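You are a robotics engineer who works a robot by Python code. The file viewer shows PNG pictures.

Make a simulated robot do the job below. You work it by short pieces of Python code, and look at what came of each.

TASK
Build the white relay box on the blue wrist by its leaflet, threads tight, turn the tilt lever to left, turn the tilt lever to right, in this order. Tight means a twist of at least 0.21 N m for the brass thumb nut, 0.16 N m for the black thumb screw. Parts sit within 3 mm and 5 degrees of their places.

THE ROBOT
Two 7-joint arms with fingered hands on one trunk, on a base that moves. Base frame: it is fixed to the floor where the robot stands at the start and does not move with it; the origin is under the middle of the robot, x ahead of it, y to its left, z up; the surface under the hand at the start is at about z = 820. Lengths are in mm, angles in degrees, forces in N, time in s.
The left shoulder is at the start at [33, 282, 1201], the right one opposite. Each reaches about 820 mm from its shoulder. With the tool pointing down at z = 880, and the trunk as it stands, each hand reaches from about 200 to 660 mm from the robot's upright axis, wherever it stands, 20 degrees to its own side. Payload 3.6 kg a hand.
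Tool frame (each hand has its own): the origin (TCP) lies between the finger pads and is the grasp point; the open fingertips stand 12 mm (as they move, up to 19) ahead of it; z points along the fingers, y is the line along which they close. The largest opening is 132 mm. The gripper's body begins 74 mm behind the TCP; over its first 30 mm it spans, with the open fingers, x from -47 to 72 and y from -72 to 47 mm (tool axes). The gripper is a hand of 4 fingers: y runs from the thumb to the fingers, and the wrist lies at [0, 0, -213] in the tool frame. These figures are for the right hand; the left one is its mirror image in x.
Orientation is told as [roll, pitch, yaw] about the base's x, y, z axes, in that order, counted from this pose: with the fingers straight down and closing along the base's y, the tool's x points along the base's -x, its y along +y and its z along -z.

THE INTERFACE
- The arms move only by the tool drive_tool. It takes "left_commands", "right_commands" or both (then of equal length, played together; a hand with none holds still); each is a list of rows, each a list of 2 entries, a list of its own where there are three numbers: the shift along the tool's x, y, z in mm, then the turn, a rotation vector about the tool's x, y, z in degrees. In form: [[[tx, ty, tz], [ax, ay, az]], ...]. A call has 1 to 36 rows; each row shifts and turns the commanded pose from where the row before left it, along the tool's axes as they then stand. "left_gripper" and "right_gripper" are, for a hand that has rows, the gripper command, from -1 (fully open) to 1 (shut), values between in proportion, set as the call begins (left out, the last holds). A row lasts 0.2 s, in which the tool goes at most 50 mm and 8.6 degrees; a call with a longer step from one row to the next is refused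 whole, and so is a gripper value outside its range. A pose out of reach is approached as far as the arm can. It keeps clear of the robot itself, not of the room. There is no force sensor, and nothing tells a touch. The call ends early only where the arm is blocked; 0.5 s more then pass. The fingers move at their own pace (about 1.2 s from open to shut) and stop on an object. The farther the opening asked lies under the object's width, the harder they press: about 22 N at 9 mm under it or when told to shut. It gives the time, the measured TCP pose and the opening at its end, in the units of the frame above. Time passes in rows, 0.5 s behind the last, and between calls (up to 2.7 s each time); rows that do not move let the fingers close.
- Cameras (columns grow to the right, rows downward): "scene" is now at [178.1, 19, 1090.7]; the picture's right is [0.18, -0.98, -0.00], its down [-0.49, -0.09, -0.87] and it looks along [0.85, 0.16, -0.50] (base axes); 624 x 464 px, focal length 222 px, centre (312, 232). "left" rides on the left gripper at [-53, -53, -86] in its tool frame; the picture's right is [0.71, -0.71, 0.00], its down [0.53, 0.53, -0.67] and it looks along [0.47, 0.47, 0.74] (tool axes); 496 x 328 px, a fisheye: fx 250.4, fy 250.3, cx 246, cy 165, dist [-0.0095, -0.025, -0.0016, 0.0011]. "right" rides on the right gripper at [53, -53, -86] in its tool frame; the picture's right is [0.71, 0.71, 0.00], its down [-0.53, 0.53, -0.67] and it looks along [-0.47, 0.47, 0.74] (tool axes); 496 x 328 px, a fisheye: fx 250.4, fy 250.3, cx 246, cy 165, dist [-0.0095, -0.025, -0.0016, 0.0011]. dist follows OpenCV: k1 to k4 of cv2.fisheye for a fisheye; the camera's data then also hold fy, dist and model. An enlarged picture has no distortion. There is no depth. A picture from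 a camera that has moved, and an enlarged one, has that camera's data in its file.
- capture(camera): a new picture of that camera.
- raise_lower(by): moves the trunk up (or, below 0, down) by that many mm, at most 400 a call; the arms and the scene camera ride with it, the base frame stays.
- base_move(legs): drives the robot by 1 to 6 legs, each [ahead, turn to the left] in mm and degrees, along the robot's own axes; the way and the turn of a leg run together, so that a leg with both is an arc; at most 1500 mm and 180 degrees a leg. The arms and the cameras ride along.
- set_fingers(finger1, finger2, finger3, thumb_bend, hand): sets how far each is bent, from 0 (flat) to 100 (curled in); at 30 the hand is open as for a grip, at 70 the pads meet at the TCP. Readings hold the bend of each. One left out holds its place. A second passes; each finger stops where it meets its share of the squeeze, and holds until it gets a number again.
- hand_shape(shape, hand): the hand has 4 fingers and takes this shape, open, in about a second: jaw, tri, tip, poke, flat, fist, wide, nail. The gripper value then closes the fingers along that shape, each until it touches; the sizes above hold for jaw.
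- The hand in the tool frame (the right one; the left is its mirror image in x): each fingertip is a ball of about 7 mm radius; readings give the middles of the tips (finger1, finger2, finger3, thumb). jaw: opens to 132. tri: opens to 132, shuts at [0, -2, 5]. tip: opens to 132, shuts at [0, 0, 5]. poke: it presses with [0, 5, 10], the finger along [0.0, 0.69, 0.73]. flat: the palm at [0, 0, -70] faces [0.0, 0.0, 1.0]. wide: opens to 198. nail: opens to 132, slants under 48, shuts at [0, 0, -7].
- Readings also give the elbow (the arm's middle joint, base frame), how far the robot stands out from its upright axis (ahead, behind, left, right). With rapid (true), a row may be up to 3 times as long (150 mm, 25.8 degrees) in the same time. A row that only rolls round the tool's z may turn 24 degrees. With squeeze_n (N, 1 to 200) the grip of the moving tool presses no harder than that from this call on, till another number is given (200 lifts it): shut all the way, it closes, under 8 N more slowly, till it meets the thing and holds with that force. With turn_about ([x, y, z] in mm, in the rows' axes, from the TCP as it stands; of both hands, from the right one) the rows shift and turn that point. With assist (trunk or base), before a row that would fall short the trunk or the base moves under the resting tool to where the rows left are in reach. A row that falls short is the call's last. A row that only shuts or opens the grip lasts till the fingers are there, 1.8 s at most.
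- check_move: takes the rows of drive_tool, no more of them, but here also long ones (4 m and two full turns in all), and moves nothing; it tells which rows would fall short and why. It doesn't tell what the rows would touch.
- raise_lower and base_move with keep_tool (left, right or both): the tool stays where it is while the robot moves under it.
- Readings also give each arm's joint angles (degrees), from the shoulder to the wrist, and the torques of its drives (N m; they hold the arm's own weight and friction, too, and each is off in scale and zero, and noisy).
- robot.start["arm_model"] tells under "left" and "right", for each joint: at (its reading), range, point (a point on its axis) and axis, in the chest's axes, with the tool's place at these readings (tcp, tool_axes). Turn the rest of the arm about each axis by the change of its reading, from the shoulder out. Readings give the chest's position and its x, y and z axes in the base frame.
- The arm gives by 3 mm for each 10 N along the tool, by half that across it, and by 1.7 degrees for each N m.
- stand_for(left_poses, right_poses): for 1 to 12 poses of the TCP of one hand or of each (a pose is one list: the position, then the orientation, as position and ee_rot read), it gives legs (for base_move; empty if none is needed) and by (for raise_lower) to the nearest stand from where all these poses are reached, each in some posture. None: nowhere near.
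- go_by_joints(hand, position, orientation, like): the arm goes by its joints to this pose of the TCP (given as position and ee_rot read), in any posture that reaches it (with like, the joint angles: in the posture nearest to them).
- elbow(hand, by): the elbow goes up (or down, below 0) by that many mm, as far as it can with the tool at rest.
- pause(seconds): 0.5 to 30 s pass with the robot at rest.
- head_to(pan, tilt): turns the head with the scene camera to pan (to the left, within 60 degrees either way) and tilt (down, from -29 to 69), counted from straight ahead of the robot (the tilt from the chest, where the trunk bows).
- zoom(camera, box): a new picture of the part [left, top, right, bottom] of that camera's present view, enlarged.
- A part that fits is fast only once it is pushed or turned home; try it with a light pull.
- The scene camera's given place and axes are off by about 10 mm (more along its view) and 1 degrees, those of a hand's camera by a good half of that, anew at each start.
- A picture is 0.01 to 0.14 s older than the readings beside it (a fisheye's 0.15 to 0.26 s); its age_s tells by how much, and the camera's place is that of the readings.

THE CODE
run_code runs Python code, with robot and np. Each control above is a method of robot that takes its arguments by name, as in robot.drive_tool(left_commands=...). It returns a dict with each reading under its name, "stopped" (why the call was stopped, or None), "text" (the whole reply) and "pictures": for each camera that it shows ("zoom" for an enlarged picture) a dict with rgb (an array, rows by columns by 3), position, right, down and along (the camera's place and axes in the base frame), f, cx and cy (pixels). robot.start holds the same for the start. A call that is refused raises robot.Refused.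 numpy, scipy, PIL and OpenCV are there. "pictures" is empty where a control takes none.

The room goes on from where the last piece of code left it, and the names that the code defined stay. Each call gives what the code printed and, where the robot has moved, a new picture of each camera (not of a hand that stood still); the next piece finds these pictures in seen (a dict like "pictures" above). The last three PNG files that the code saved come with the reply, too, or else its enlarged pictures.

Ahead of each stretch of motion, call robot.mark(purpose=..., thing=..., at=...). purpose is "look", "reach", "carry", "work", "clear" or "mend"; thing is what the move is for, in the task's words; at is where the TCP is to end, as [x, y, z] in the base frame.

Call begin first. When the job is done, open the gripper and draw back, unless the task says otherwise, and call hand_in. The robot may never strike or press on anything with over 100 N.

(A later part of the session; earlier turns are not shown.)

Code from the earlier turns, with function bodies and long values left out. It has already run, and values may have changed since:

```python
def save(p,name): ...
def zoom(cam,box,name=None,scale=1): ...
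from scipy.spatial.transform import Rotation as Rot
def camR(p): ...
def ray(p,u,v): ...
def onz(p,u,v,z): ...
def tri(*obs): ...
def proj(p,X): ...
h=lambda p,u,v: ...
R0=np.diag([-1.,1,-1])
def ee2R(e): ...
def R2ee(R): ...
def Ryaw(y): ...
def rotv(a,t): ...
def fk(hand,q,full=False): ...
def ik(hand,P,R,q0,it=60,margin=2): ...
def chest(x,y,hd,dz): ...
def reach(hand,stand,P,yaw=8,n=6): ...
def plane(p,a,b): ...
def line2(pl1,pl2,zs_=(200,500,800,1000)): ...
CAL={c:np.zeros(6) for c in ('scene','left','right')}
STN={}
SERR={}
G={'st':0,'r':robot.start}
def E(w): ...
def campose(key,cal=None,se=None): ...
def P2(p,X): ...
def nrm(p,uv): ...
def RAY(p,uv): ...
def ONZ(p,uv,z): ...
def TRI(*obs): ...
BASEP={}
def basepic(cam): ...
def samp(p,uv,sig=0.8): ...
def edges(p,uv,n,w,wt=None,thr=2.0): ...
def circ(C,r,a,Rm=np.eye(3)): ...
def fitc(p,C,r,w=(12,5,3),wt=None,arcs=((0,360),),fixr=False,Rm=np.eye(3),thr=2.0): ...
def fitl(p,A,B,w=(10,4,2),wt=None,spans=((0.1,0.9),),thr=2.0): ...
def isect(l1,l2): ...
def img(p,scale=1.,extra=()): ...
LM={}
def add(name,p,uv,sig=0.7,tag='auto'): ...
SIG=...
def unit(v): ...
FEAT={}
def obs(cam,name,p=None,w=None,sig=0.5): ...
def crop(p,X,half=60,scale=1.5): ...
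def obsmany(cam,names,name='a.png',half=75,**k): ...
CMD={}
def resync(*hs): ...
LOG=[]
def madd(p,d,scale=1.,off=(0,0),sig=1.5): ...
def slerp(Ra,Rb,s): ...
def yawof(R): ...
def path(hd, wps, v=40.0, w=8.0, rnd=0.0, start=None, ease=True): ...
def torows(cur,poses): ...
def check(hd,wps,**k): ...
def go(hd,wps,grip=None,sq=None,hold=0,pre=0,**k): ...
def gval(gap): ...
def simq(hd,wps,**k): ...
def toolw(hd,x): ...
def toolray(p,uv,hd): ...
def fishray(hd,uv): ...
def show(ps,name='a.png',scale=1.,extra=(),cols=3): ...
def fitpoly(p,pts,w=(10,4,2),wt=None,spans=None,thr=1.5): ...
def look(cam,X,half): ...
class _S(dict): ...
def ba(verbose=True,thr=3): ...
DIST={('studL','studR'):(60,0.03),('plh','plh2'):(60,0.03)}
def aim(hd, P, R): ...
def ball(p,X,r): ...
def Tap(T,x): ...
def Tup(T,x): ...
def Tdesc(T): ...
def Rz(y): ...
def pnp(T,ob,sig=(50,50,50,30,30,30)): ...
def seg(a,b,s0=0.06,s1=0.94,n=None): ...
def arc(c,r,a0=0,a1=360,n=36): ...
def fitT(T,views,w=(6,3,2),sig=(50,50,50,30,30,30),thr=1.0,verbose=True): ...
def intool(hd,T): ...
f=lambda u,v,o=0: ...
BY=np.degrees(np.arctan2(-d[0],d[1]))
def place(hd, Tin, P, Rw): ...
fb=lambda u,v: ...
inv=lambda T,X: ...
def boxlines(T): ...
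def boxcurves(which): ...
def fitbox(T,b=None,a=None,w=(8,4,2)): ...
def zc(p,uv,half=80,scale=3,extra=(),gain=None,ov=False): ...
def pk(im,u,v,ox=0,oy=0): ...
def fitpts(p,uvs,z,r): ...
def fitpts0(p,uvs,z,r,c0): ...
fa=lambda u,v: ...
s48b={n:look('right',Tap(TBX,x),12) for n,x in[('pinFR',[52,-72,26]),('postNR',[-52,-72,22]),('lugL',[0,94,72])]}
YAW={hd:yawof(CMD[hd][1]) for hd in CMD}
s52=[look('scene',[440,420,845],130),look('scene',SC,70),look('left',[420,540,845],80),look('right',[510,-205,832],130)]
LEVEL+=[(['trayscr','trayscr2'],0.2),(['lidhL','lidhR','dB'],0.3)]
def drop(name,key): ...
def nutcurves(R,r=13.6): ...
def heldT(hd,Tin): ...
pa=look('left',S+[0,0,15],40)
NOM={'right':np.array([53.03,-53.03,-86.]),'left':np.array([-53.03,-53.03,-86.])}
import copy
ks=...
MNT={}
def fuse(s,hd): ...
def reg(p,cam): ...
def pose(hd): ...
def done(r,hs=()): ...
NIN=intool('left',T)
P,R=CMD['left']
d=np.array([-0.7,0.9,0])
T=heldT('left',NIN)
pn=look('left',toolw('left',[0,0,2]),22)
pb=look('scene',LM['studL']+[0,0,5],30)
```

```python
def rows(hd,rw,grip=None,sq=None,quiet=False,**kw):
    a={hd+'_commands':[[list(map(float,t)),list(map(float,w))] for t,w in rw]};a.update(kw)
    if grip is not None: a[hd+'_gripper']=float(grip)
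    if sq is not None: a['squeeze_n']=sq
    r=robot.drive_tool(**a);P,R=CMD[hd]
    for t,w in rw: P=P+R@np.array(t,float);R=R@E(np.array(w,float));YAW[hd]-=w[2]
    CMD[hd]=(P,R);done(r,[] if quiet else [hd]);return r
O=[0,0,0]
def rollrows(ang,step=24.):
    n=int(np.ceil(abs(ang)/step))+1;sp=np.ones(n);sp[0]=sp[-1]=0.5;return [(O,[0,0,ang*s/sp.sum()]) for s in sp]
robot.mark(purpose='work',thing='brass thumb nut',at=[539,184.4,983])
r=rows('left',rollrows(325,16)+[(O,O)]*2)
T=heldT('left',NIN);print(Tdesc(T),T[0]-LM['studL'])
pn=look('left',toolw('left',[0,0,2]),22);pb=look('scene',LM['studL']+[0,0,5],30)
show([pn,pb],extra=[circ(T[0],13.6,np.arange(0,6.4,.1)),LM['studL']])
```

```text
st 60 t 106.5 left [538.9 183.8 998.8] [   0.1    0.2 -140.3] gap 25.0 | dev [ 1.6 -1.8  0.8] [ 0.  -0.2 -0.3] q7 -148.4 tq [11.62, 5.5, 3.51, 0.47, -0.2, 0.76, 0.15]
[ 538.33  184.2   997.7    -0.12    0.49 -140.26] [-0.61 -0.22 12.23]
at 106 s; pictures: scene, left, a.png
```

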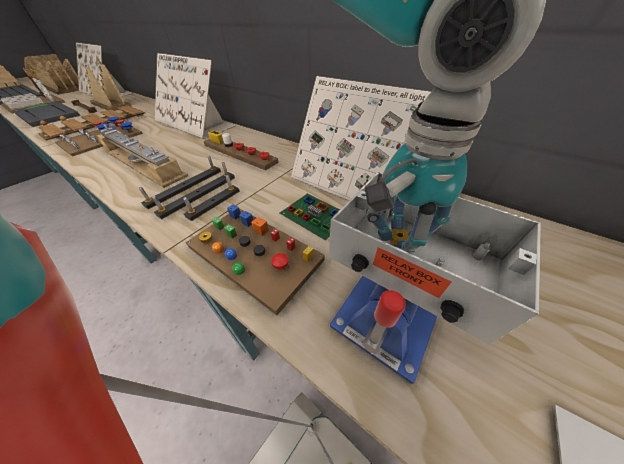

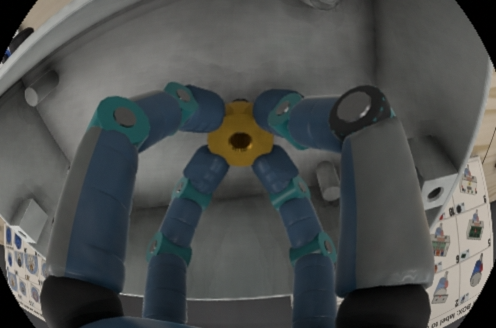

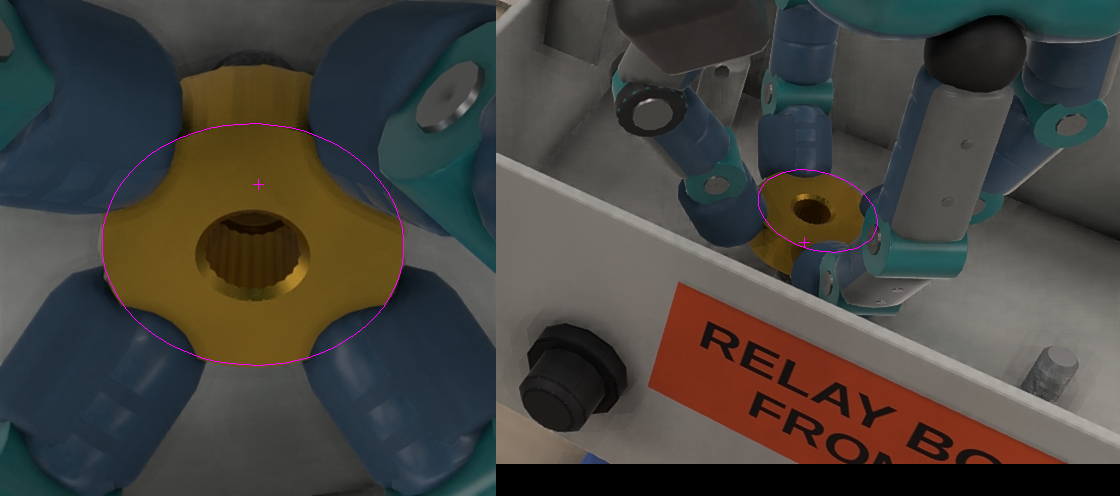

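```python
def scenefix(names=('labNR','labNL','labFL','rivNR')):
    obsmany('scene',names,w=(8,4,2));ba(False)
def nutz(S,z0,r=13.6,hole=True,arcs=(33,123,213,303),hd='left'):
    p=look('scene',[S[0],S[1],z0],20);R=pose(hd)[1]@R0
    T=fitT((np.array([S[0],S[1],z0]),Rz(yawof(R@R0))),[(p,[arc([0,0,0],r,a0,a0+24,8) for a0 in arcs]+([arc([0,0,0],5.05,n=30)] if hole else []))],w=(8,4,2),sig=(.3,.3,5,.1,.1,0.01),thr=0.7,verbose=False)
    return T[0],p
scenefix();X0,p0=nutz(LM['studL'],997.7);print(X0-LM['studL'])
r=rows('left',[([0,0,-1.8],O),([0,0,-1.8],O),(O,O)])
scenefix();X1,p1=nutz(LM['studL'],998);print(X1-LM['studL'])
show([zc(p,P2(p,X0),90,3,ov=True) for p in(p0,p1)])
```

```text
[-0.1   0.39 11.45]
st 61 t 107.1 left [ 539.4  186.1 1002.6] [   0.     0.2 -140. ] gap 25.0 | dev [2.2 0.6 1. ] [ 0.1 -0.2 -0. ] q7 -148.2 tq [11.7, 4.54, 4.01, 0.19, -0.08, 0.04, 0.07]
[-0.01  0.09 14.85]
at 107 s; pictures: scene, left, a.png
```

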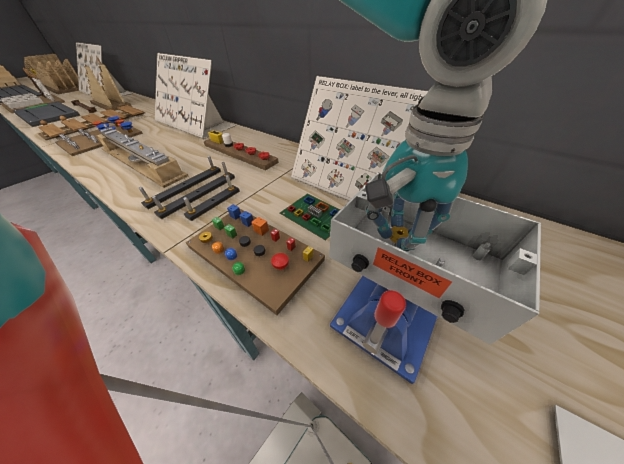

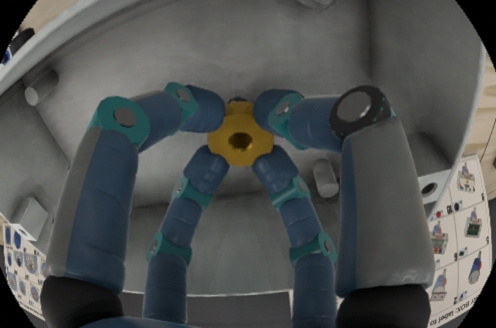

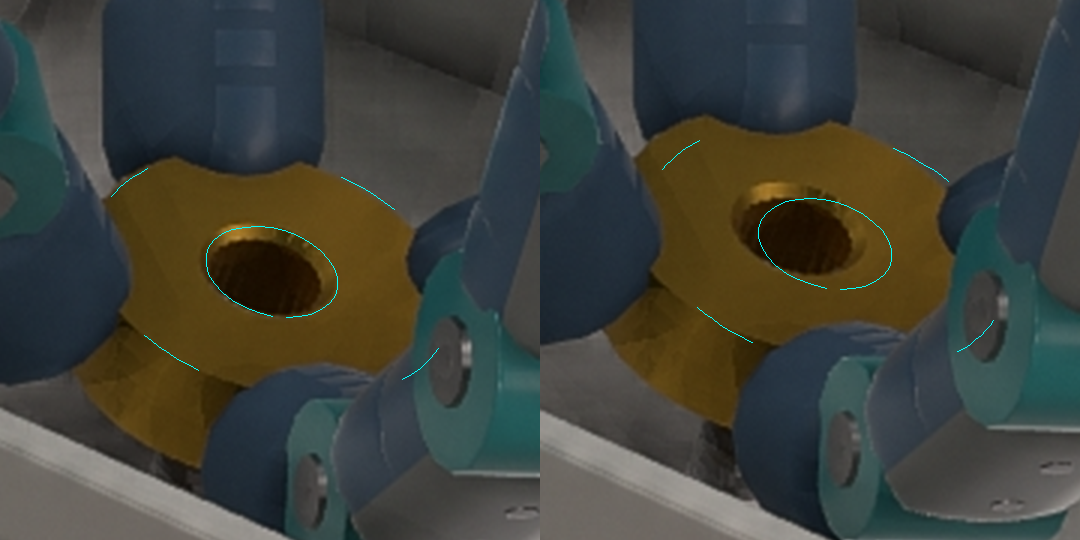

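```python
SC=(LM['studL']+LM['studR'])/2;TBX=(np.r_[SC[:2],SC[2]-18.8],Rz(BY))
for n,x in(('pFL',[52,72,22.3]),('pNR',[-52,-72,22.3])): LM[n]=Tap(TBX,x);FEAT[n]={'t':'c','r':5.85,'half':12,'q':0.5}
for n,x in(('lugL',[0,94.2,72.3]),('lugR',[0,-94.2,72.3])): LM[n]=Tap(TBX,x);FEAT[n]={'t':'c','r':4.0,'half':12,'q':0.4}
def obs(cam,name,p=None,w=None,sig=0.5):
    F=FEAT[name];X=LM.get(name,F.get('X'))
    try:
        if p is None: p=look(cam,X,F['half'])
    except ValueError: return None
    if F['t']=='c':
        r=fitc(p,X,F['r'],w=w or (14,5,3),wt=F.get('wt'),arcs=F.get('arcs',((0,360),)),thr=F.get('thr',2.0),fixr=F.get('fixr',False))
        if r is None or r['q']<F.get('q',0.6): print('fail',name,cam,r and r['q']);return p
        uv=r['uv'];p['r']=r['r']
    else:
        ls=[fitl(p,X,X+F['L']*unit(d),w=w or (12,4,2),wt=F.get('wt'),spans=((0.08,1),),thr=F.get('thr',2.0)) for d in F['d']]
        if any(l is None for l in ls): print('fail',name,cam);return p
        uv=isect(*ls)
    add(name,p,uv,sig);LM.setdefault(name,np.array(X,float));return p
for n in('pFL','pNR'): FEAT[n]['thr']=0.3
for n in('lugL','lugR'): FEAT[n]['thr']=0.8
ims=[]
for cam,n in(('left','pFL'),('left','pNR'),('left','lugL'),('left','lugR'),('scene','lugL'),('scene','lugR')):
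    try:
        p=look(cam,LM[n],12);ims.append(zc(p,P2(p,LM[n]),75,2,extra=[circ(LM[n],FEAT[n]['r'],np.arange(0,6.4,.1))]))
    except ValueError: print('no',cam,n)
for n,k in(('pNR','postNR'),('lugL','lugL')):
    p=s48b[k];ims.append(zc(p,P2(p,LM[n]),75,2,extra=[circ(LM[n],FEAT[n]['r'],np.arange(0,6.4,.1))]))
p=s52[1];ims.append(zc(p,P2(p,LM['pFL']),75,2,extra=[circ(LM['pFL'],5.85,np.arange(0,6.4,.1))]))
show(ims,cols=5)
```

```text
at 107 s; pictures: a.png
```

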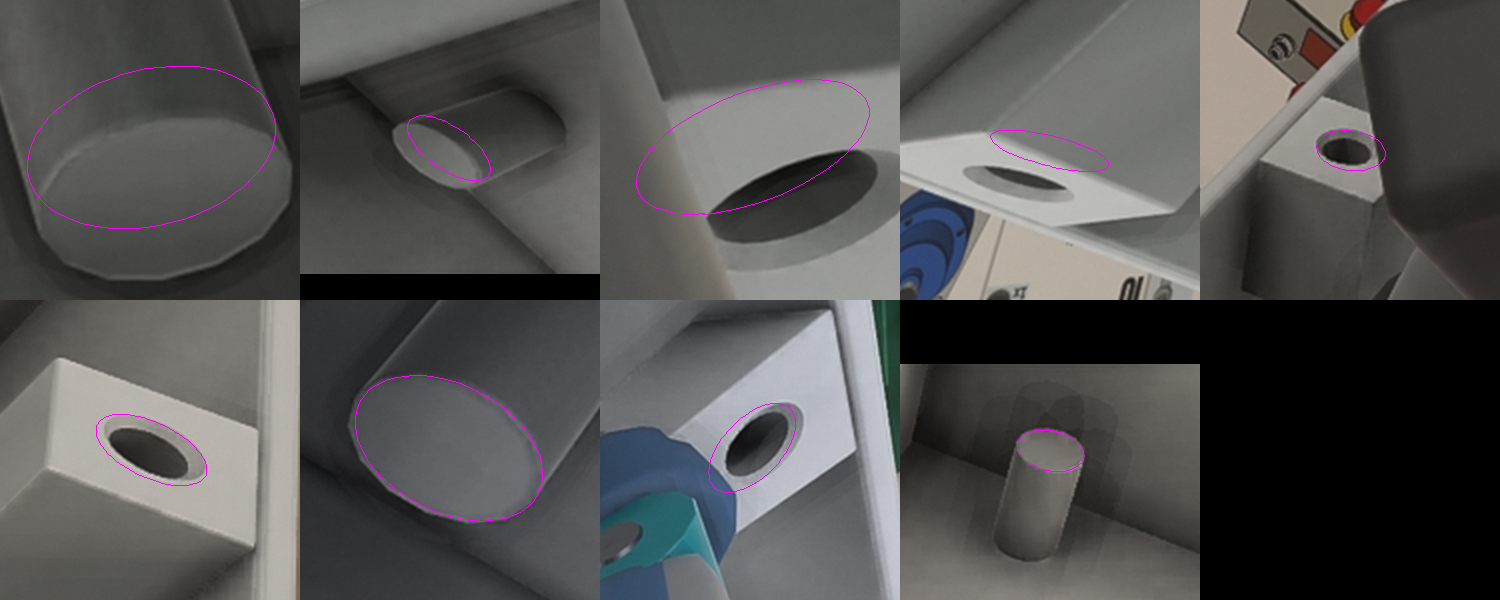

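```python
r=done(robot.pause(seconds=0.5),['left'])
for p,n in((s48b['postNR'],'pNR'),(s52[1],'pFL'),(s48b['lugL'],'lugL')): obs(p['key'][1],n,p=p,w=(6,3,2))
ims=obsmany('left',['pFL','pNR','lugR'],w=(16,6,2),half=90)+obsmany('scene',['lugR','labNR','labNL','labFL','rivNR'],w=(6,3,2),half=50)
ba()
pn=look('left',toolw('left',[0,0,2]),22);pb=look('scene',toolw('left',[0,0,2]),20)
T=fitT(heldT('left',NIN),[(pn,nutcurves(0)),(pb,[arc([0,0,0],5.05,n=30)])],w=(8,4,2),sig=(5,5,3,1,1,0.01),thr=0.7);NIN=intool('left',T);print('nut in tool',Tdesc(NIN))
print('nut-stud',T[0]-LM['studL'],'dev',pose('left')[0]-CMD['left'][0],SERR[pn['key']])
for n in('pFL','pNR','lugL','lugR'): print(n,inv(TBX,LM[n]))
show(ims+[zc(pb,P2(pb,T[0]),70,2,ov=True)],cols=9)
```

```text
st 62 t 107.6 left [ 539.1  186.  1002.6] [   0.     0.2 -140. ] gap 25.0 | dev [1.9 0.4 1. ] [ 0.1 -0.1 -0. ] q7 -148.1 tq [11.57, 5.45, 3.98, 0.47, -0.13, -0.05, 0.15]
scene [ 2.08  1.69 -2.51 -0.02 -0.4   0.88] +- [0.42 1.25 0.93 0.05 0.05 0.05]
left [ 3.59  5.14 11.96 -0.71 -0.55  0.42] +- [0.47 1.03 1.14 0.08 0.1  0.08]
right [ 3.21 -0.99  4.74  0.21 -0.02  0.35] +- [0.37 1.   1.17 0.06 0.06 0.05]
n 227 median mm 0.06 median sig 0.29 station rms [0.23 0.32 0.3  0.02 0.01 0.03]
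outliers []
fit [ 538.78  186.93 1000.73    0.01    0.63 -139.99] sd [0.24 0.07 0.31 0.83 0.48 0.01] inl [0.9, 1.0, 0.8, 0.1, 0.4, 0.4]
nut in tool [  -0.05   -0.81    1.38 -179.99   -0.44  180.  ]
nut-stud [-0.12  2.56 15.35] dev [2.12 0.77 0.5 ] [ 0.22  0.38 -0.49  0.01 -0.    0.01]
pFL [68.51 75.95  9.52]
pNR [-52.23 -70.73  23.74]
lugL [-0.  94.2 72.3]
lugR [  2.21 -95.06  71.05]
at 108 s; pictures: scene, a.png
```

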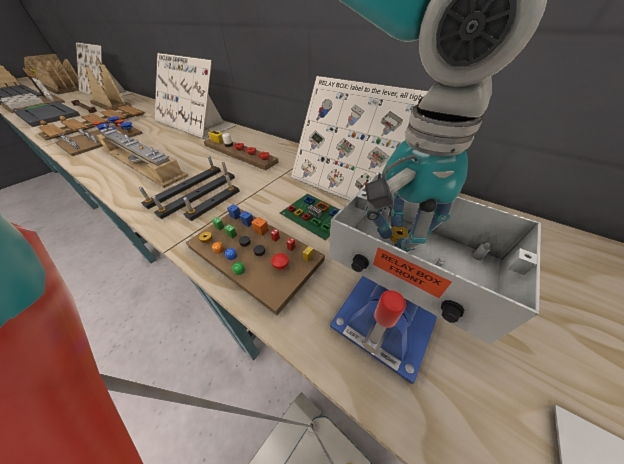

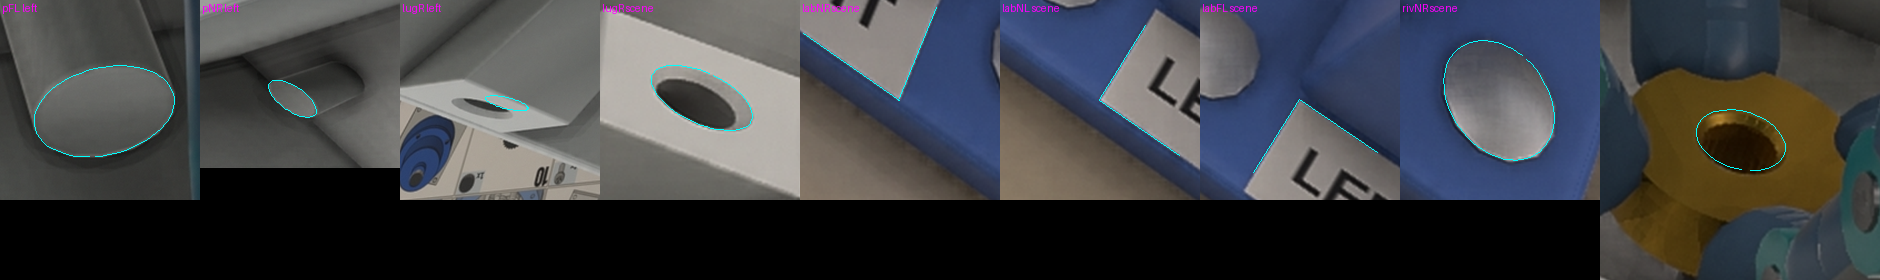

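```python
drop('lugR',(62,'left'));LM['pFL']=Tap(TBX,[52,72,22.3]);LM['lugR']=Tap(TBX,[0,-94.2,72.3])
LEVEL+=[(['pFL','pNR'],0.1),(['lugL','lugR'],0.2)];DIST[('pFL','pNR')]=(177.6,0.7)
ba(False)
for n in('pFL','pNR'): print(n,inv(TBX,LM[n]))
robot.mark(purpose='mend',thing='brass thumb nut',at=[539,184.4,997])
P,R=CMD['left']
r=go('left',[(P+[0,-2.2,-1],R,3),(P+[0,-2.2,-6],R,3)],hold=1)
r=rows('left',rollrows(-318,24))
T=heldT('left',NIN);print(T[0]-LM['studL'])
robot.mark(purpose='work',thing='brass thumb nut',at=[539,184.4,983])
n=38;rw=[([0,0,1.0],O),([0,0,0.8],O)]+[([0,0,0.04],[0,0,8.5])]*34
r=rows('left',rw);T=heldT('left',NIN);print(T[0]-LM['studL'])
r=rows('left',[([0,0,0.04],[0,0,8.5])]*3+[(O,O)]*3);T=heldT('left',NIN);print(T[0]-LM['studL'])
pb=look('scene',toolw('left',[0,0,2]),20);pn=look('left',toolw('left',[0,0,2]),22)
show([pn,zc(pb,P2(pb,LM['studL']+[0,0,11]),90,3,extra=[circ(LM['studL']+[0,0,11.5],5.05,np.arange(0,6.4,.1))])])
```

```text
pFL [51.86 72.12 22.83]
pNR [-52.25 -71.73  22.83]
st 63 t 109.1 left [539.8 183.1 997.7] [   0.     0.2 -140. ] gap 25.0 | dev [ 2.5 -0.3  2.1] [ 0.1 -0.1  0. ] q7 -148.0 tq [11.61, 4.64, 4.21, 0.72, -0.11, -0.13, 0.12]
st 64 t 112.7 left [538.1 182.7 996.6] [ -0.1  -0.3 177.9] gap 25.1 | dev [ 0.9 -0.7  1. ] [ 0.1  0.3 -0.1] q7 159.4 tq [10.14, 2.33, 3.72, 3.23, -0.02, -0.34, 0.15]
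[-0.76 -0.91  9.68]
st 65 t 121.2 left [539.5 183.5 994.5] [   0.1    0.1 -111.3] gap 25.1 | dev [2.3 0.2 2. ] [ 0.  -0.2 -0.3] q7 -119.4 tq [11.0, 3.17, 4.08, 1.84, 0.26, -0.21, 0.16]
[-0.14 -0.65  7.55]
st 66 t 122.9 left [538.6 182.8 995. ] [   0.2    0.2 -136.5] gap 25.1 | dev [ 1.4 -0.6  2.7] [-0.  -0.3 -0. ] q7 -144.2 tq [10.04, 2.73, 3.6, 1.7, 0.35, -0.43, 0.12]
[-0.82 -1.1   8.11]
at 123 s; pictures: scene, left, a.png
```

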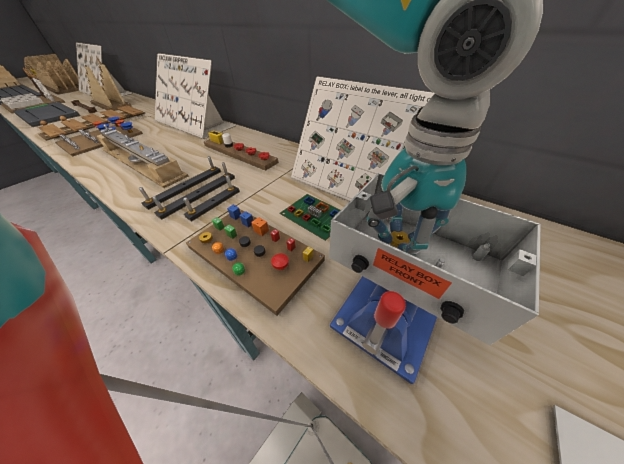

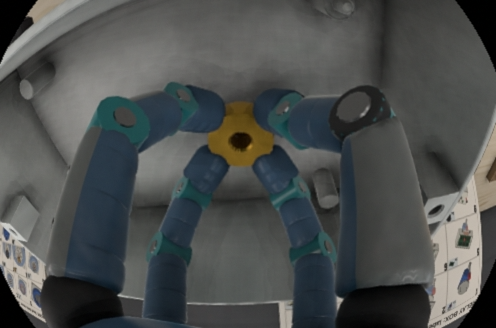

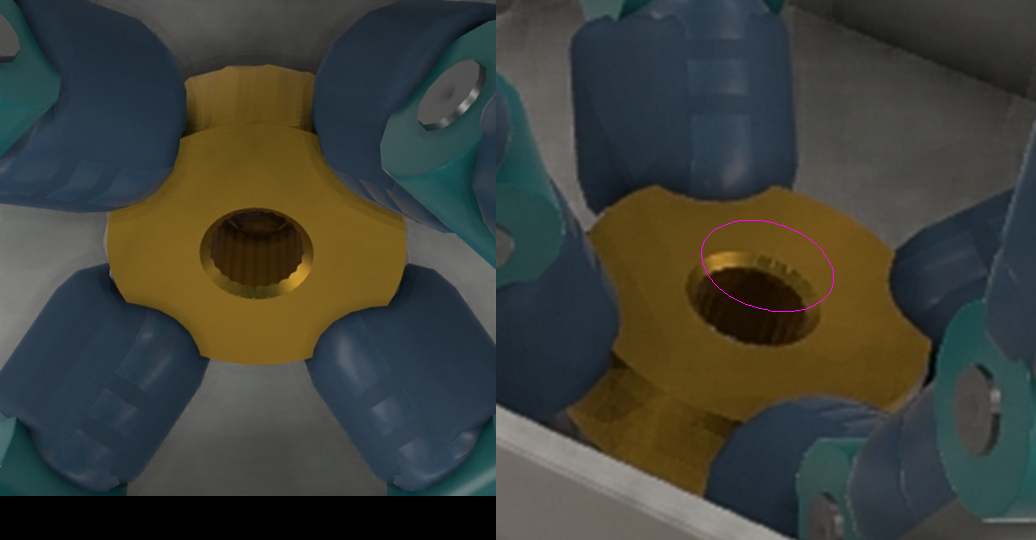

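```python
def nuth(S,z0):
    scenefix(('labNR','labNL','labFL','lugR'));p=look('scene',[S[0],S[1],z0],20);y=yawof(pose('left')[1])
    T=fitT((np.array([S[0],S[1],z0]),Rz(y)),[(p,[arc([0,0,0],13.6,a0,a0+24,8) for a0 in(33,123,213,303)]+[arc([0,0,0],5.05,n=30)])],w=(8,4,2),sig=(.15,.15,5,.1,.1,0.01),thr=0.7,verbose=False)
    print('nut top over stud top',T[0]-S);return T[0],p
S=LM['studL'];X0,p0=nuth(S,S[2]+8)
r=rows('left',[([0,0,1.5],O),([0,0,1.5],O)]+[(O,O)]*3)
X1,p1=nuth(S,pose('left')[0][2]-1.5)
show([zc(p,P2(p,X0),90,2,ov=True) for p in(p0,p1)])
```

```text
nut top over stud top [-0.01  0.02  7.54]
st 67 t 124.4 left [538.9 182.4 992. ] [   0.2    0.1 -136.6] gap 25.1 | dev [ 1.7 -0.9  2.7] [-0.1 -0.3 -0.1] q7 -144.3 tq [10.52, 3.44, 3.82, 1.97, 0.37, -0.28, 0.11]
fail lugR scene 0.34
nut top over stud top [ 0.03 -0.12  4.62]
at 124 s; pictures: scene, a.png
```

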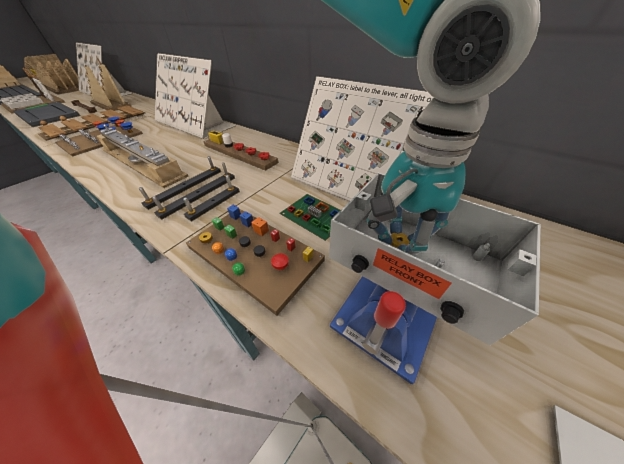

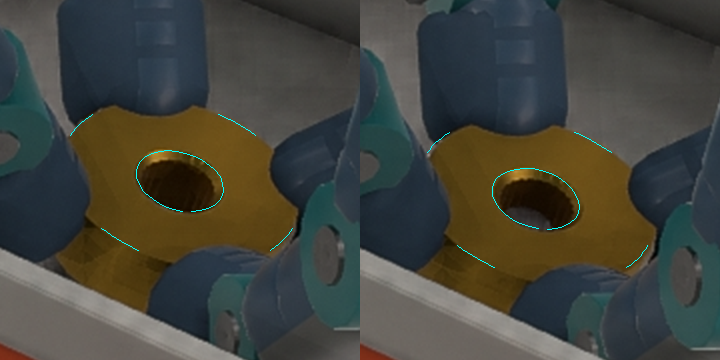

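```python
def helix(hd,ang,dz,dxy=(0,0),step=22.5,**k):
    rw=rollrows(ang,step);P,R=CMD[hd];out=[]
    for t,w in rw:
        f=w[2]/ang;out.append((R.T@(np.array([dxy[0],dxy[1],dz])*f),w));R=R@E(np.array(w,float))
    return out
r=rows('left',helix('left',-314,-6.0,(0,0.6))+[(O,O)]*3,rapid=True)
def handfix(hd,names,**k):
    ims=obsmany(hd,names,w=(12,5,2),half=90);ba(False);return ims
ims=handfix('left',['pFL','pNR']);T=heldT('left',NIN);print(T[0]-S,pose('left')[0]-CMD['left'][0])
pn=look('left',toolw('left',[0,0,2]),22);show(ims+[img(pn,0.8)])
```

```text
st 68 t 128.1 left [539.4 178.4 992.7] [  0.3   0.7 176.9] gap 25.0 | dev [ 2.1 -5.6  9.4] [-0.3 -0.7 -0.6] q7 158.0 tq [6.45, 6.43, 1.29, -0.58, -0.11, 1.95, 0.58]
fail pNR left 0.48
[ 0.32 -5.11  5.62] [ 1.96 -5.45  9.21]
at 128 s; pictures: scene, left, a.png
```

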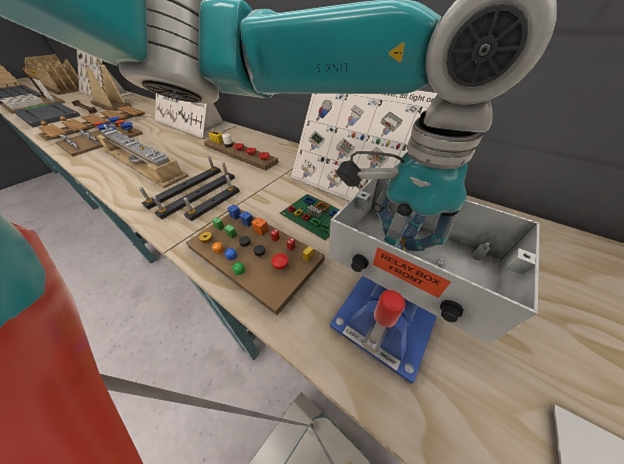

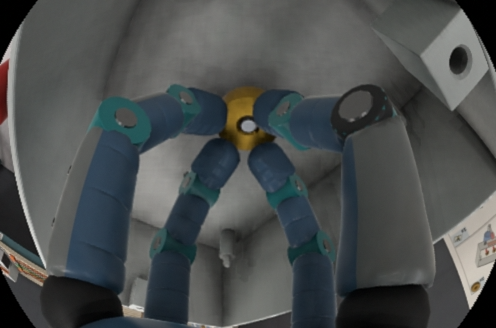

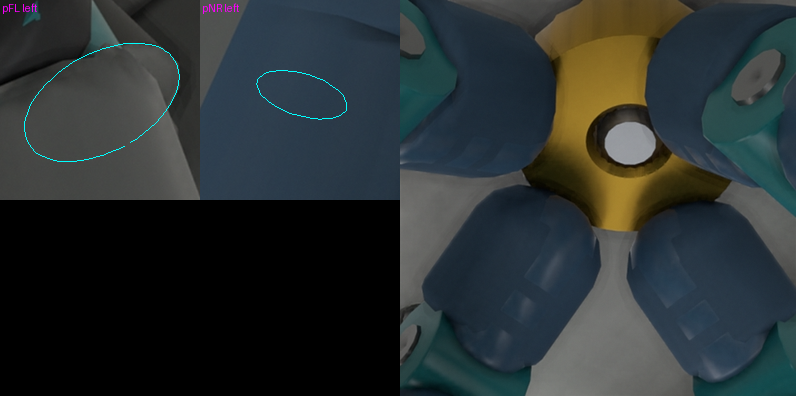

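```python
drop('pFL',(68,'left'));SERR.pop((68,'left'),None);ba(False)
r=G['r'];print(r['left_fingertips'],r['left_bend'],r['left_joint angles'],r['left_elbow'],LOG[-2]['left_joint angles'],r['chest position'])
pb=look('scene',S+[0,0,40],75);pl=look('left',LM['lugL'],35);pc=look('scene',S+[0,0,130],160)
show([pb,pl],scale=1.3);show([pc],'b.png',scale=1.2)
```

```text
[[-16.1, 0.0, 4.5], [-0.5, 10.0, 3.4], [14.2, -0.1, 3.1], [0.1, -18.1, 3.6]] [65.0, 70.0, 66.0, 62.0] [51.6, 28.5, -63.1, 100.6, -122.0, 93.7, 158.0] [421.3, 445.3, 1199.3] [78.6, 34.1, -96.4, 101.1, -101.6, 65.5, -144.3] [154.0, 60.7, 1356.5]
at 128 s; pictures: a.png, b.png
```

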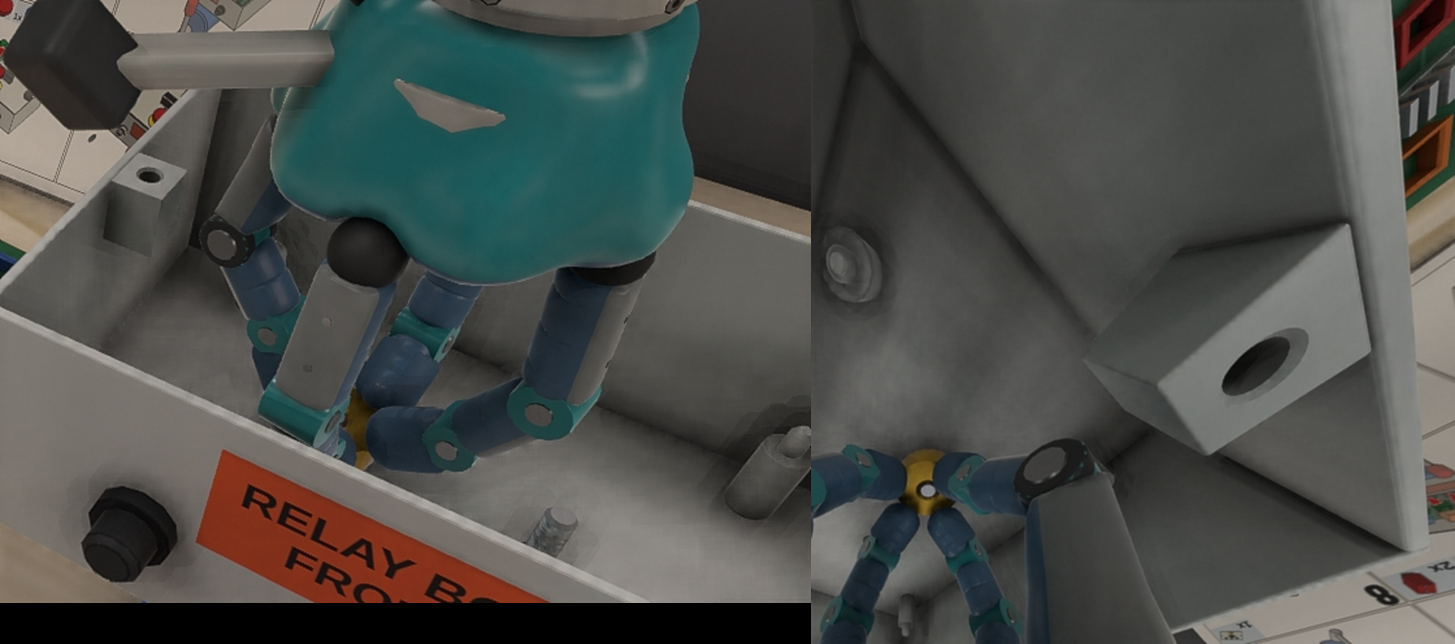

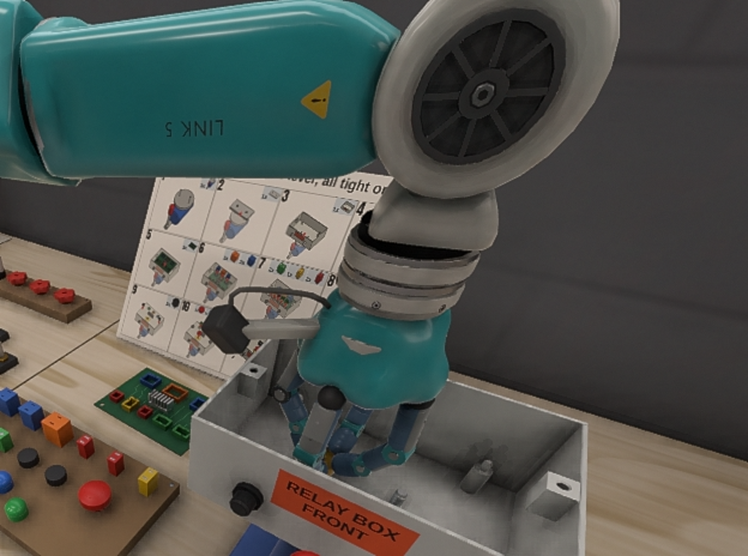

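```python
robot.mark(purpose='mend',thing='brass thumb nut',at=[539,184.4,997])
P,R=CMD['left']
r=go('left',[(P+[0,0,15],R)],v=4,grip=gval(36))
r=done(robot.pause(seconds=0.5),['left']);print(r['left_fingertips'])
pn=look('left',S,22)
r=fitc(pn,S,3,w=(16,6,2),wt=(-.2,-.2,-.6),fixr=True);print(r['C']-S,r['q']);add('studL',pn,r['uv'],0.6);ba(False);print(SERR[pn['key']],pose('left')[0]-CMD['left'][0])
show([pn],scale=1.4,extra=[circ(S+[0,0,z],r_,np.arange(0,6.4,.1)) for z,r_ in((0,13.6),(-3,13.6))])
```

```text
st 69 t 129.6 left [ 538.4  182.6 1002.9] [ -0.1   0.2 177.5] gap 36.8 | dev [ 1.1 -1.4  4.5] [ 0.1 -0.2 -0. ] q7 159.1 tq [10.03, 4.01, 3.9, 2.88, -0.14, 0.15, 0.19]
st 70 t 130.1 left [ 537.2  183.  1001.9] [ -0.1   0.2 177.5] gap 36.5 | dev [-0.  -0.9  3.6] [ 0.1 -0.2  0. ] q7 159.1 tq [10.01, 3.47, 3.77, 2.27, -0.14, -0.03, 0.11]
[[-25.2, -0.2, 5.1], [0.2, 25.0, 4.8], [25.2, -0.5, 4.9], [0.2, -25.4, 4.4]]
[0.05 0.12 0.  ] 1.0
[-0.04 -0.07  0.02 -0.    0.   -0.  ] [-0.06 -1.02  3.62]
at 130 s; pictures: scene, left, a.png
```

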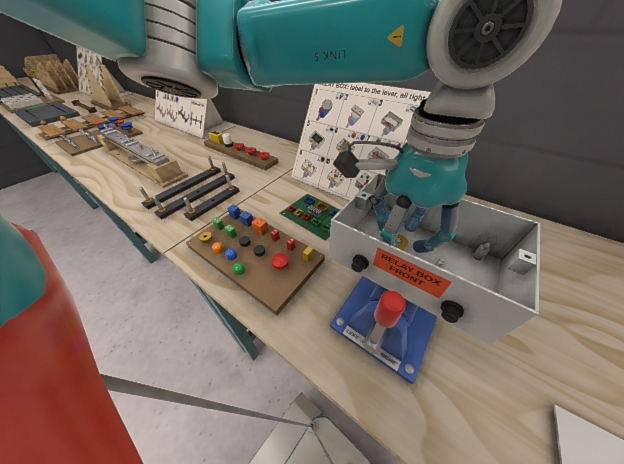

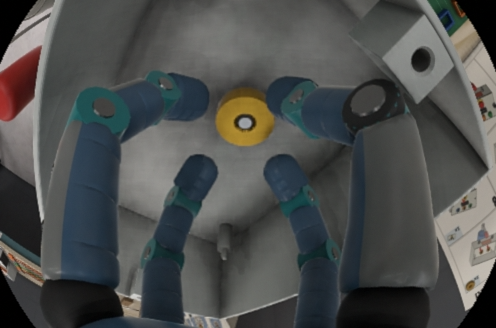

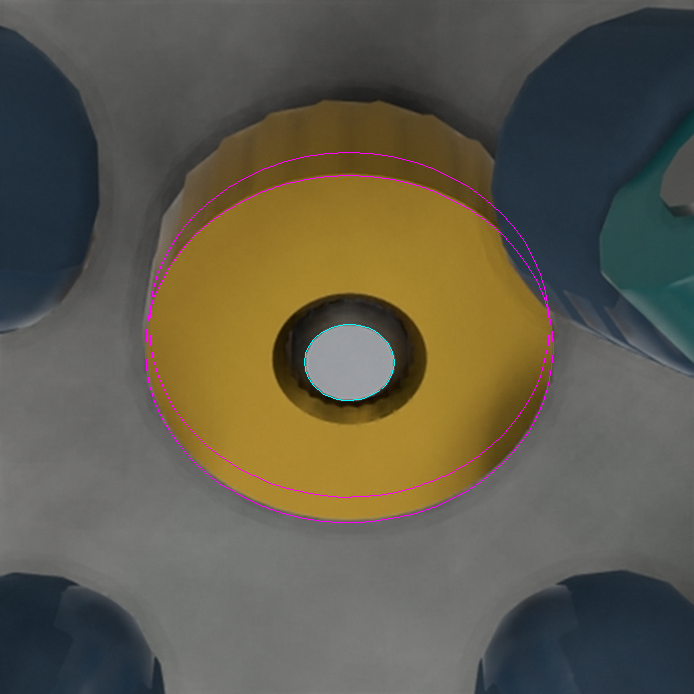

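```python
robot.mark(purpose='work',thing='brass thumb nut',at=[539,184.4,983])
P,R=CMD['left'];Pm=pose('left')[0];d=np.array([S[0],S[1],986.0])-Pm;print(d)
r=go('left',[(P+d,R)],v=5)
r=go('left',[],grip=1,hold=1);print(r['left_fingertips'])
r=rows('left',[([0,0,1.0],O)]+rollrows(314,16)+[(O,O)]*3);print(r['left_fingertips'])
def nutcheck(S,z0,show_=True):
    pn=look('left',S,22);r=fitc(pn,S,3,w=(16,6,2),wt=(-.2,-.2,-.6),fixr=True)
    if r and r['q']>0.7: add('studL' if S[1]>150 else 'studR',pn,r['uv'],0.6);ba(False)
    y=yawof(pose('left')[1])
    T=fitT((np.array([S[0],S[1],z0]),Rz(y)),[(pn,[arc([0,0,0],13.6,a0,a0+24,8) for a0 in(33,123,213,303)]+[arc([0,0,0],5.05,n=30)])],w=(12,5,2),sig=(.1,.1,5,.1,.1,0.01),thr=0.7,verbose=False)
    print('stud q',r and r['q'],'nut top - stud top',np.round(T[0]-S,2),'hand-stud',np.round(pose('left')[0]-S,1));return T[0],pn
X,pn=nutcheck(S,S[2]-1);show([pn])
```

```text
[  1.72   1.49 -15.94]
st 71 t 131.3 left [540.  185.4 986.5] [ -0.1   0.3 177.5] gap 36.3 | dev [ 1.1 -0.1  4.1] [ 0.1 -0.3  0. ] q7 157.7 tq [10.45, 3.09, 3.56, 2.3, -0.27, 0.2, 0.06]
st 72 t 132.4 left [540.1 185.8 986.2] [ -0.1   0.2 177.5] gap 23.9 | dev [1.2 0.4 3.9] [ 0.1 -0.2  0. ] q7 157.7 tq [10.12, 2.31, 3.79, 2.7, -0.13, -0.18, 0.06]
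[[-18.8, 1.0, 5.0], [-0.4, 19.4, 6.2], [16.7, 0.3, 4.8], [0.1, -16.8, 4.7]]
st 73 t 137.9 left [538.7 186.4 984.5] [   0.2   -0.1 -136.4] gap 22.4 | dev [-0.2  1.   3.1] [-0.2 -0.   0.1] q7 -144.8 tq [12.02, 2.97, 4.61, 1.61, 0.08, -0.68, 0.1]
[[-18.0, 0.2, 5.0], [0.7, 18.7, 4.7], [15.9, 0.3, 4.1], [0.3, -16.3, 5.1]]
stud q 0.94 nut top - stud top [-0.02 -0.02 -1.2 ] hand-stud [-0.3  2.2 -1.2]
at 138 s; pictures: scene, left, a.png
```

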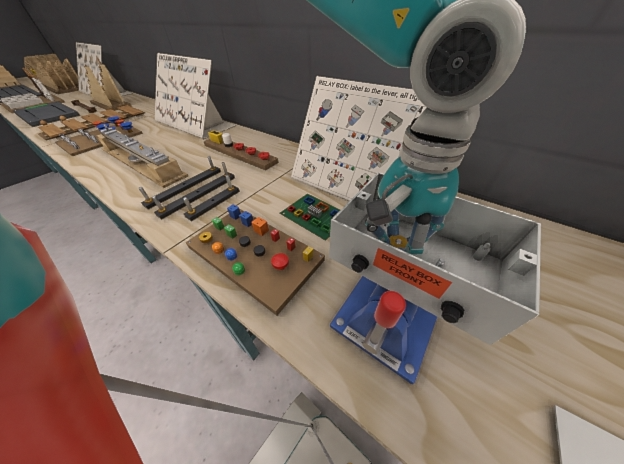

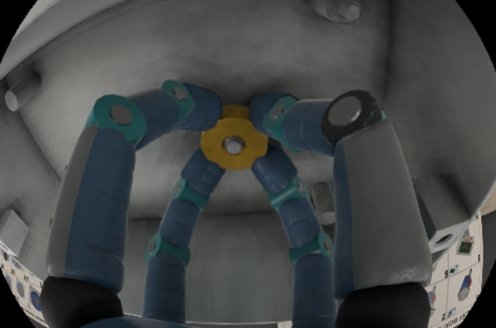

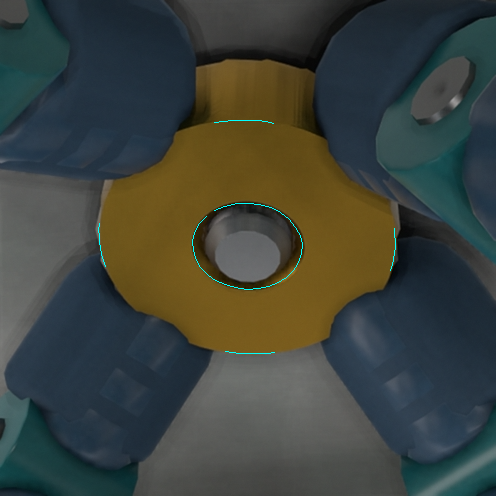

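```python
def world(hd,d): return CMD[hd][1].T@np.array(d,float)
def windback(hd,ang,gap,d=(0,0,0)):
    rows(hd,[(world(hd,d),O),(O,O)],grip=gval(gap),quiet=True);return rows(hd,rollrows(-ang,24))
def regrip(hd): return rows(hd,[(O,O)],grip=1,quiet=True)
r=windback('left',314,34,(0,-1.6,-0.3));print(r['left_fingertips'])
r=regrip('left');print(r['left_fingertips'],pose('left')[0]-S)
r=rows('left',[([0,0,0.6],O)]+rollrows(314,20)+[(O,O)]*3);print(r['left_fingertips'])
X,pn=nutcheck(S,S[2]-2.2);show([pn],scale=0.8)
```

```text
st 75 t 142.2 left [540.5 182.3 985.4] [  0.2  -0.1 177.6] gap 33.6 | dev [ 1.6 -1.6  4.3] [-0.1  0.1  0.1] q7 157.4 tq [9.9, 3.54, 3.89, 2.38, -0.14, 0.12, 0.13]
[[-24.0, -0.1, 5.8], [0.5, 24.4, 5.8], [24.5, -0.1, 4.7], [0.0, -23.0, 4.9]]
[[-20.3, -0.2, 5.4], [-0.1, 16.8, 6.1], [17.3, 0.6, 4.9], [0.3, -20.3, 4.8]] [ 2.15 -1.52 -0.2 ]
st 77 t 147.8 left [542.1 184.8 983.4] [  -0.     0.1 -136.6] gap 24.8 | dev [3.1 0.9 2.9] [ 0.1 -0.  -0.1] q7 -145.2 tq [11.2, 4.25, 3.95, 1.75, 0.32, 0.45, 0.1]
[[-19.2, -0.9, 4.9], [0.3, 16.0, 4.7], [16.1, -0.5, 4.2], [0.1, -18.8, 4.3]]
stud q 0.92 nut top - stud top [-0.01  0.01 -2.23] hand-stud [ 2.7  0.1 -2.6]
at 148 s; pictures: scene, a.png
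```

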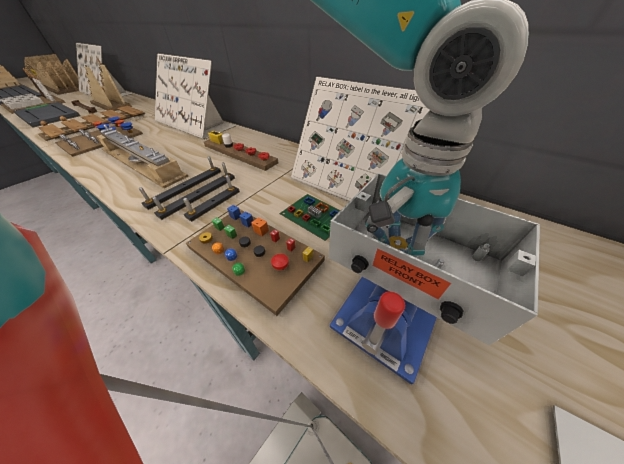

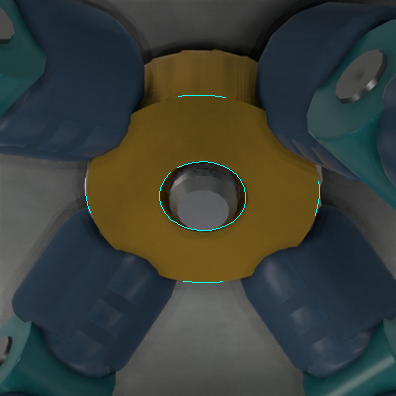

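```python
r=windback('left',314,34,(-1.6,0.5,-0.3))
r=regrip('left');print(r['left_fingertips'],pose('left')[0]-S)
def stroke(hd,total,parts,step=18,lim=-0.2):
    for k in range(parts):
        r=rows(hd,rollrows(total/parts,step))
        if r[hd+'_joint torques'][6]*(1 if hd=='left' else -1)<lim: break
    return total/parts*(k+1),r
ang,r=stroke('left',314,2)
r=done(robot.pause(seconds=0.5),['left']);print(ang,r['left_fingertips'])
X,pn=nutcheck(S,S[2]-3.2);show([pn],scale=0.8)
```

```text
st 79 t 152.2 left [537.5 182.6 981.9] [ -0.2   0.1 177.7] gap 34.7 | dev [ 0.1 -1.7  1.8] [ 0.2 -0.2  0.2] q7 158.3 tq [10.73, 2.67, 3.59, 2.43, -0.19, -0.13, 0.08]
[[-16.3, 0.2, 4.6], [0.3, 16.5, 5.4], [19.9, 0.5, 5.2], [0.2, -20.6, 4.3]] [-2.33 -1.64 -3.44]
st 81 t 155.6 left [541.1 186.5 980.8] [ 0.2 -0.4 20.8] gap 26.1 | dev [3.8 2.2 0.6] [ 0.4 -0.3  0.3] q7 9.2 tq [12.62, 1.61, 5.47, 3.68, 0.35, -1.34, 0.03]
st 82 t 158.3 left [538.4 181.2 980.7] [   0.1   -0.1 -136.5] gap 25.9 | dev [ 1.1 -3.2  0.5] [-0.1 -0.   0. ] q7 -144.4 tq [12.95, 8.44, 3.69, 0.49, -0.15, 2.05, 0.16]
st 83 t 158.8 left [538.4 181.2 980.7] [   0.1   -0.1 -136.5] gap 25.9 | dev [ 1.1 -3.2  0.5] [-0.1 -0.   0. ] q7 -144.4 tq [12.63, 8.38, 3.76, 0.31, -0.11, 2.04, 0.09]
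314.0 [[-15.6, 0.5, 5.2], [0.0, 14.6, 4.8], [18.9, -0.1, 4.1], [0.6, -18.4, 3.7]]
stud q 0.91 nut top - stud top [-0.01 -0.   -3.42] hand-stud [ 0.  -2.9 -4.4]
at 159 s; pictures: scene, left, a.png
```

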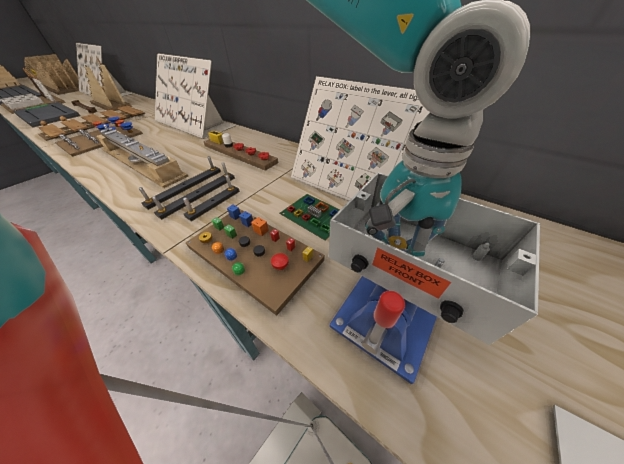

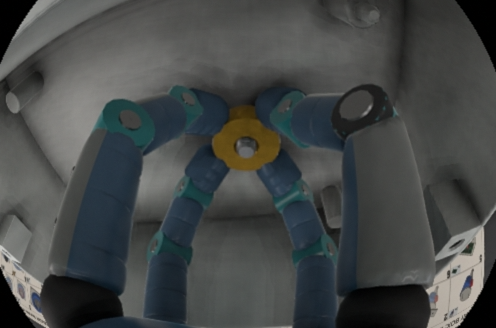

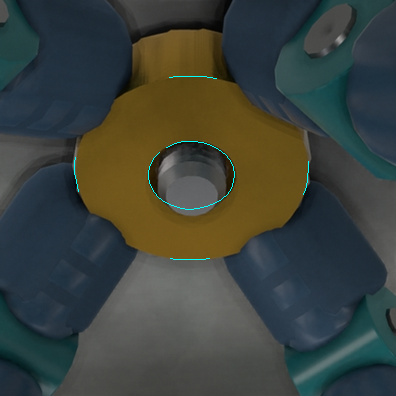

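```python
r=windback('left',314,34,(0.6,0.9,0.6));print(pose('left')[0]-S)
r=regrip('left');print(r['left_fingertips'],pose('left')[0]-S)
ang,r=stroke('left',314,4,14)
r=done(robot.pause(seconds=0.5),['left']);print(ang,r['left_fingertips'])
X,pn=nutcheck(S,S[2]-4);show([pn],scale=0.8)
```

```text
st 85 t 163.1 left [539.1 184.4 984.5] [ -0.2   0.1 177.8] gap 31.8 | dev [ 1.2 -0.9  3.7] [ 0.2 -0.1  0.3] q7 158.4 tq [10.92, 3.09, 4.36, 2.32, -0.57, -0.34, 0.1]
[ 0.22 -0.07 -1.08]
[[-19.2, -0.2, 5.2], [-0.9, 19.3, 4.6], [17.5, 0.1, 5.7], [-0.8, -17.9, 5.0]] [ 1.74  0.23 -1.08]
st 87 t 165.8 left [539.5 183.6 983.7] [-0.   0.2 99. ] gap 24.7 | dev [ 1.5 -1.6  2.9] [-0.2 -0.1  0. ] q7 84.7 tq [10.36, 5.07, 3.37, 2.31, 0.39, 0.76, 0.08]
st 88 t 167.5 left [538.8 183.3 983.5] [-0.   0.1 20.7] gap 24.7 | dev [ 0.9 -1.9  2.7] [-0.1  0.1  0.2] q7 9.3 tq [11.81, 6.08, 4.06, 1.12, -0.06, 0.53, 0.08]
st 89 t 169.6 left [538.3 184.4 982.7] [ -0.2  -0.1 -57.2] gap 24.7 | dev [ 0.3 -0.8  1.9] [-0.2  0.1  0.8] q7 -66.6 tq [13.3, 3.85, 5.28, 1.29, -0.18, -0.07, -0.25]
st 90 t 170.1 left [538.4 184.4 982.7] [ -0.2  -0.1 -57.2] gap 24.7 | dev [ 0.4 -0.8  1.9] [-0.2  0.1  0.8] q7 -66.6 tq [13.13, 4.75, 5.49, 1.45, -0.4, -0.57, -0.19]
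235.5 [[-17.8, -0.3, 4.6], [0.3, 17.6, 3.8], [16.2, -0.4, 3.9], [-0.1, -17.3, 3.7]]
stud q 0.96 nut top - stud top [ 0.05 -0.01 -4.42] hand-stud [-0.7  0.5 -2.5]
at 170 s; pictures: scene, left, a.png
```

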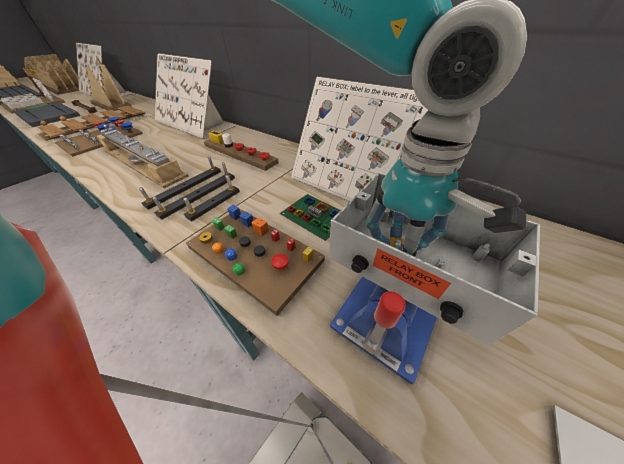

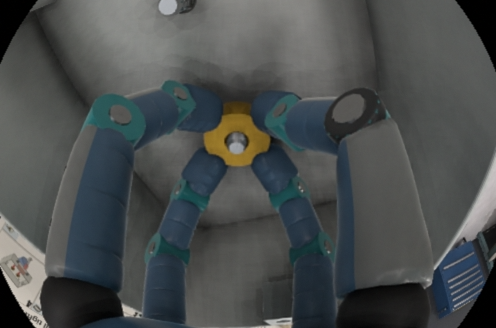

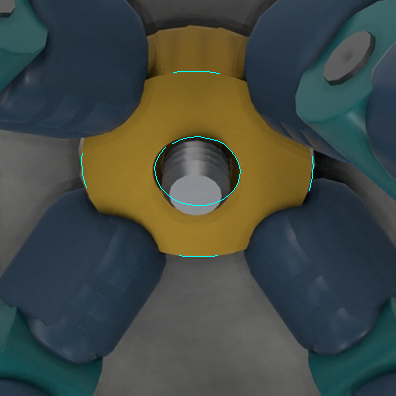

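```python
r=rows('left',[(O,[0,0,6])]*3+[(O,O)]*3);print(r['left_fingertips'])
X,pn2=nutcheck(S,S[2]-4.4);pn['ov']=[];pn2['ov']=[];show([pn,pn2],scale=1.2)
```

```text
st 91 t 171.8 left [538.9 184.7 983.6] [ -0.1   0.1 -74.9] gap 24.7 | dev [ 0.9 -0.5  2.8] [0.1 0.1 1.1] q7 -83.9 tq [13.55, 4.17, 5.6, 1.32, -0.51, -0.66, -0.37]
[[-17.8, -0.3, 4.6], [0.3, 17.6, 3.8], [16.8, 0.5, 2.5], [-0.9, -16.1, 4.4]]
stud q 0.97 nut top - stud top [ 0.06 -0.03 -4.22] hand-stud [-0.4  0.3 -2.1]
at 172 s; pictures: scene, left, a.png
```

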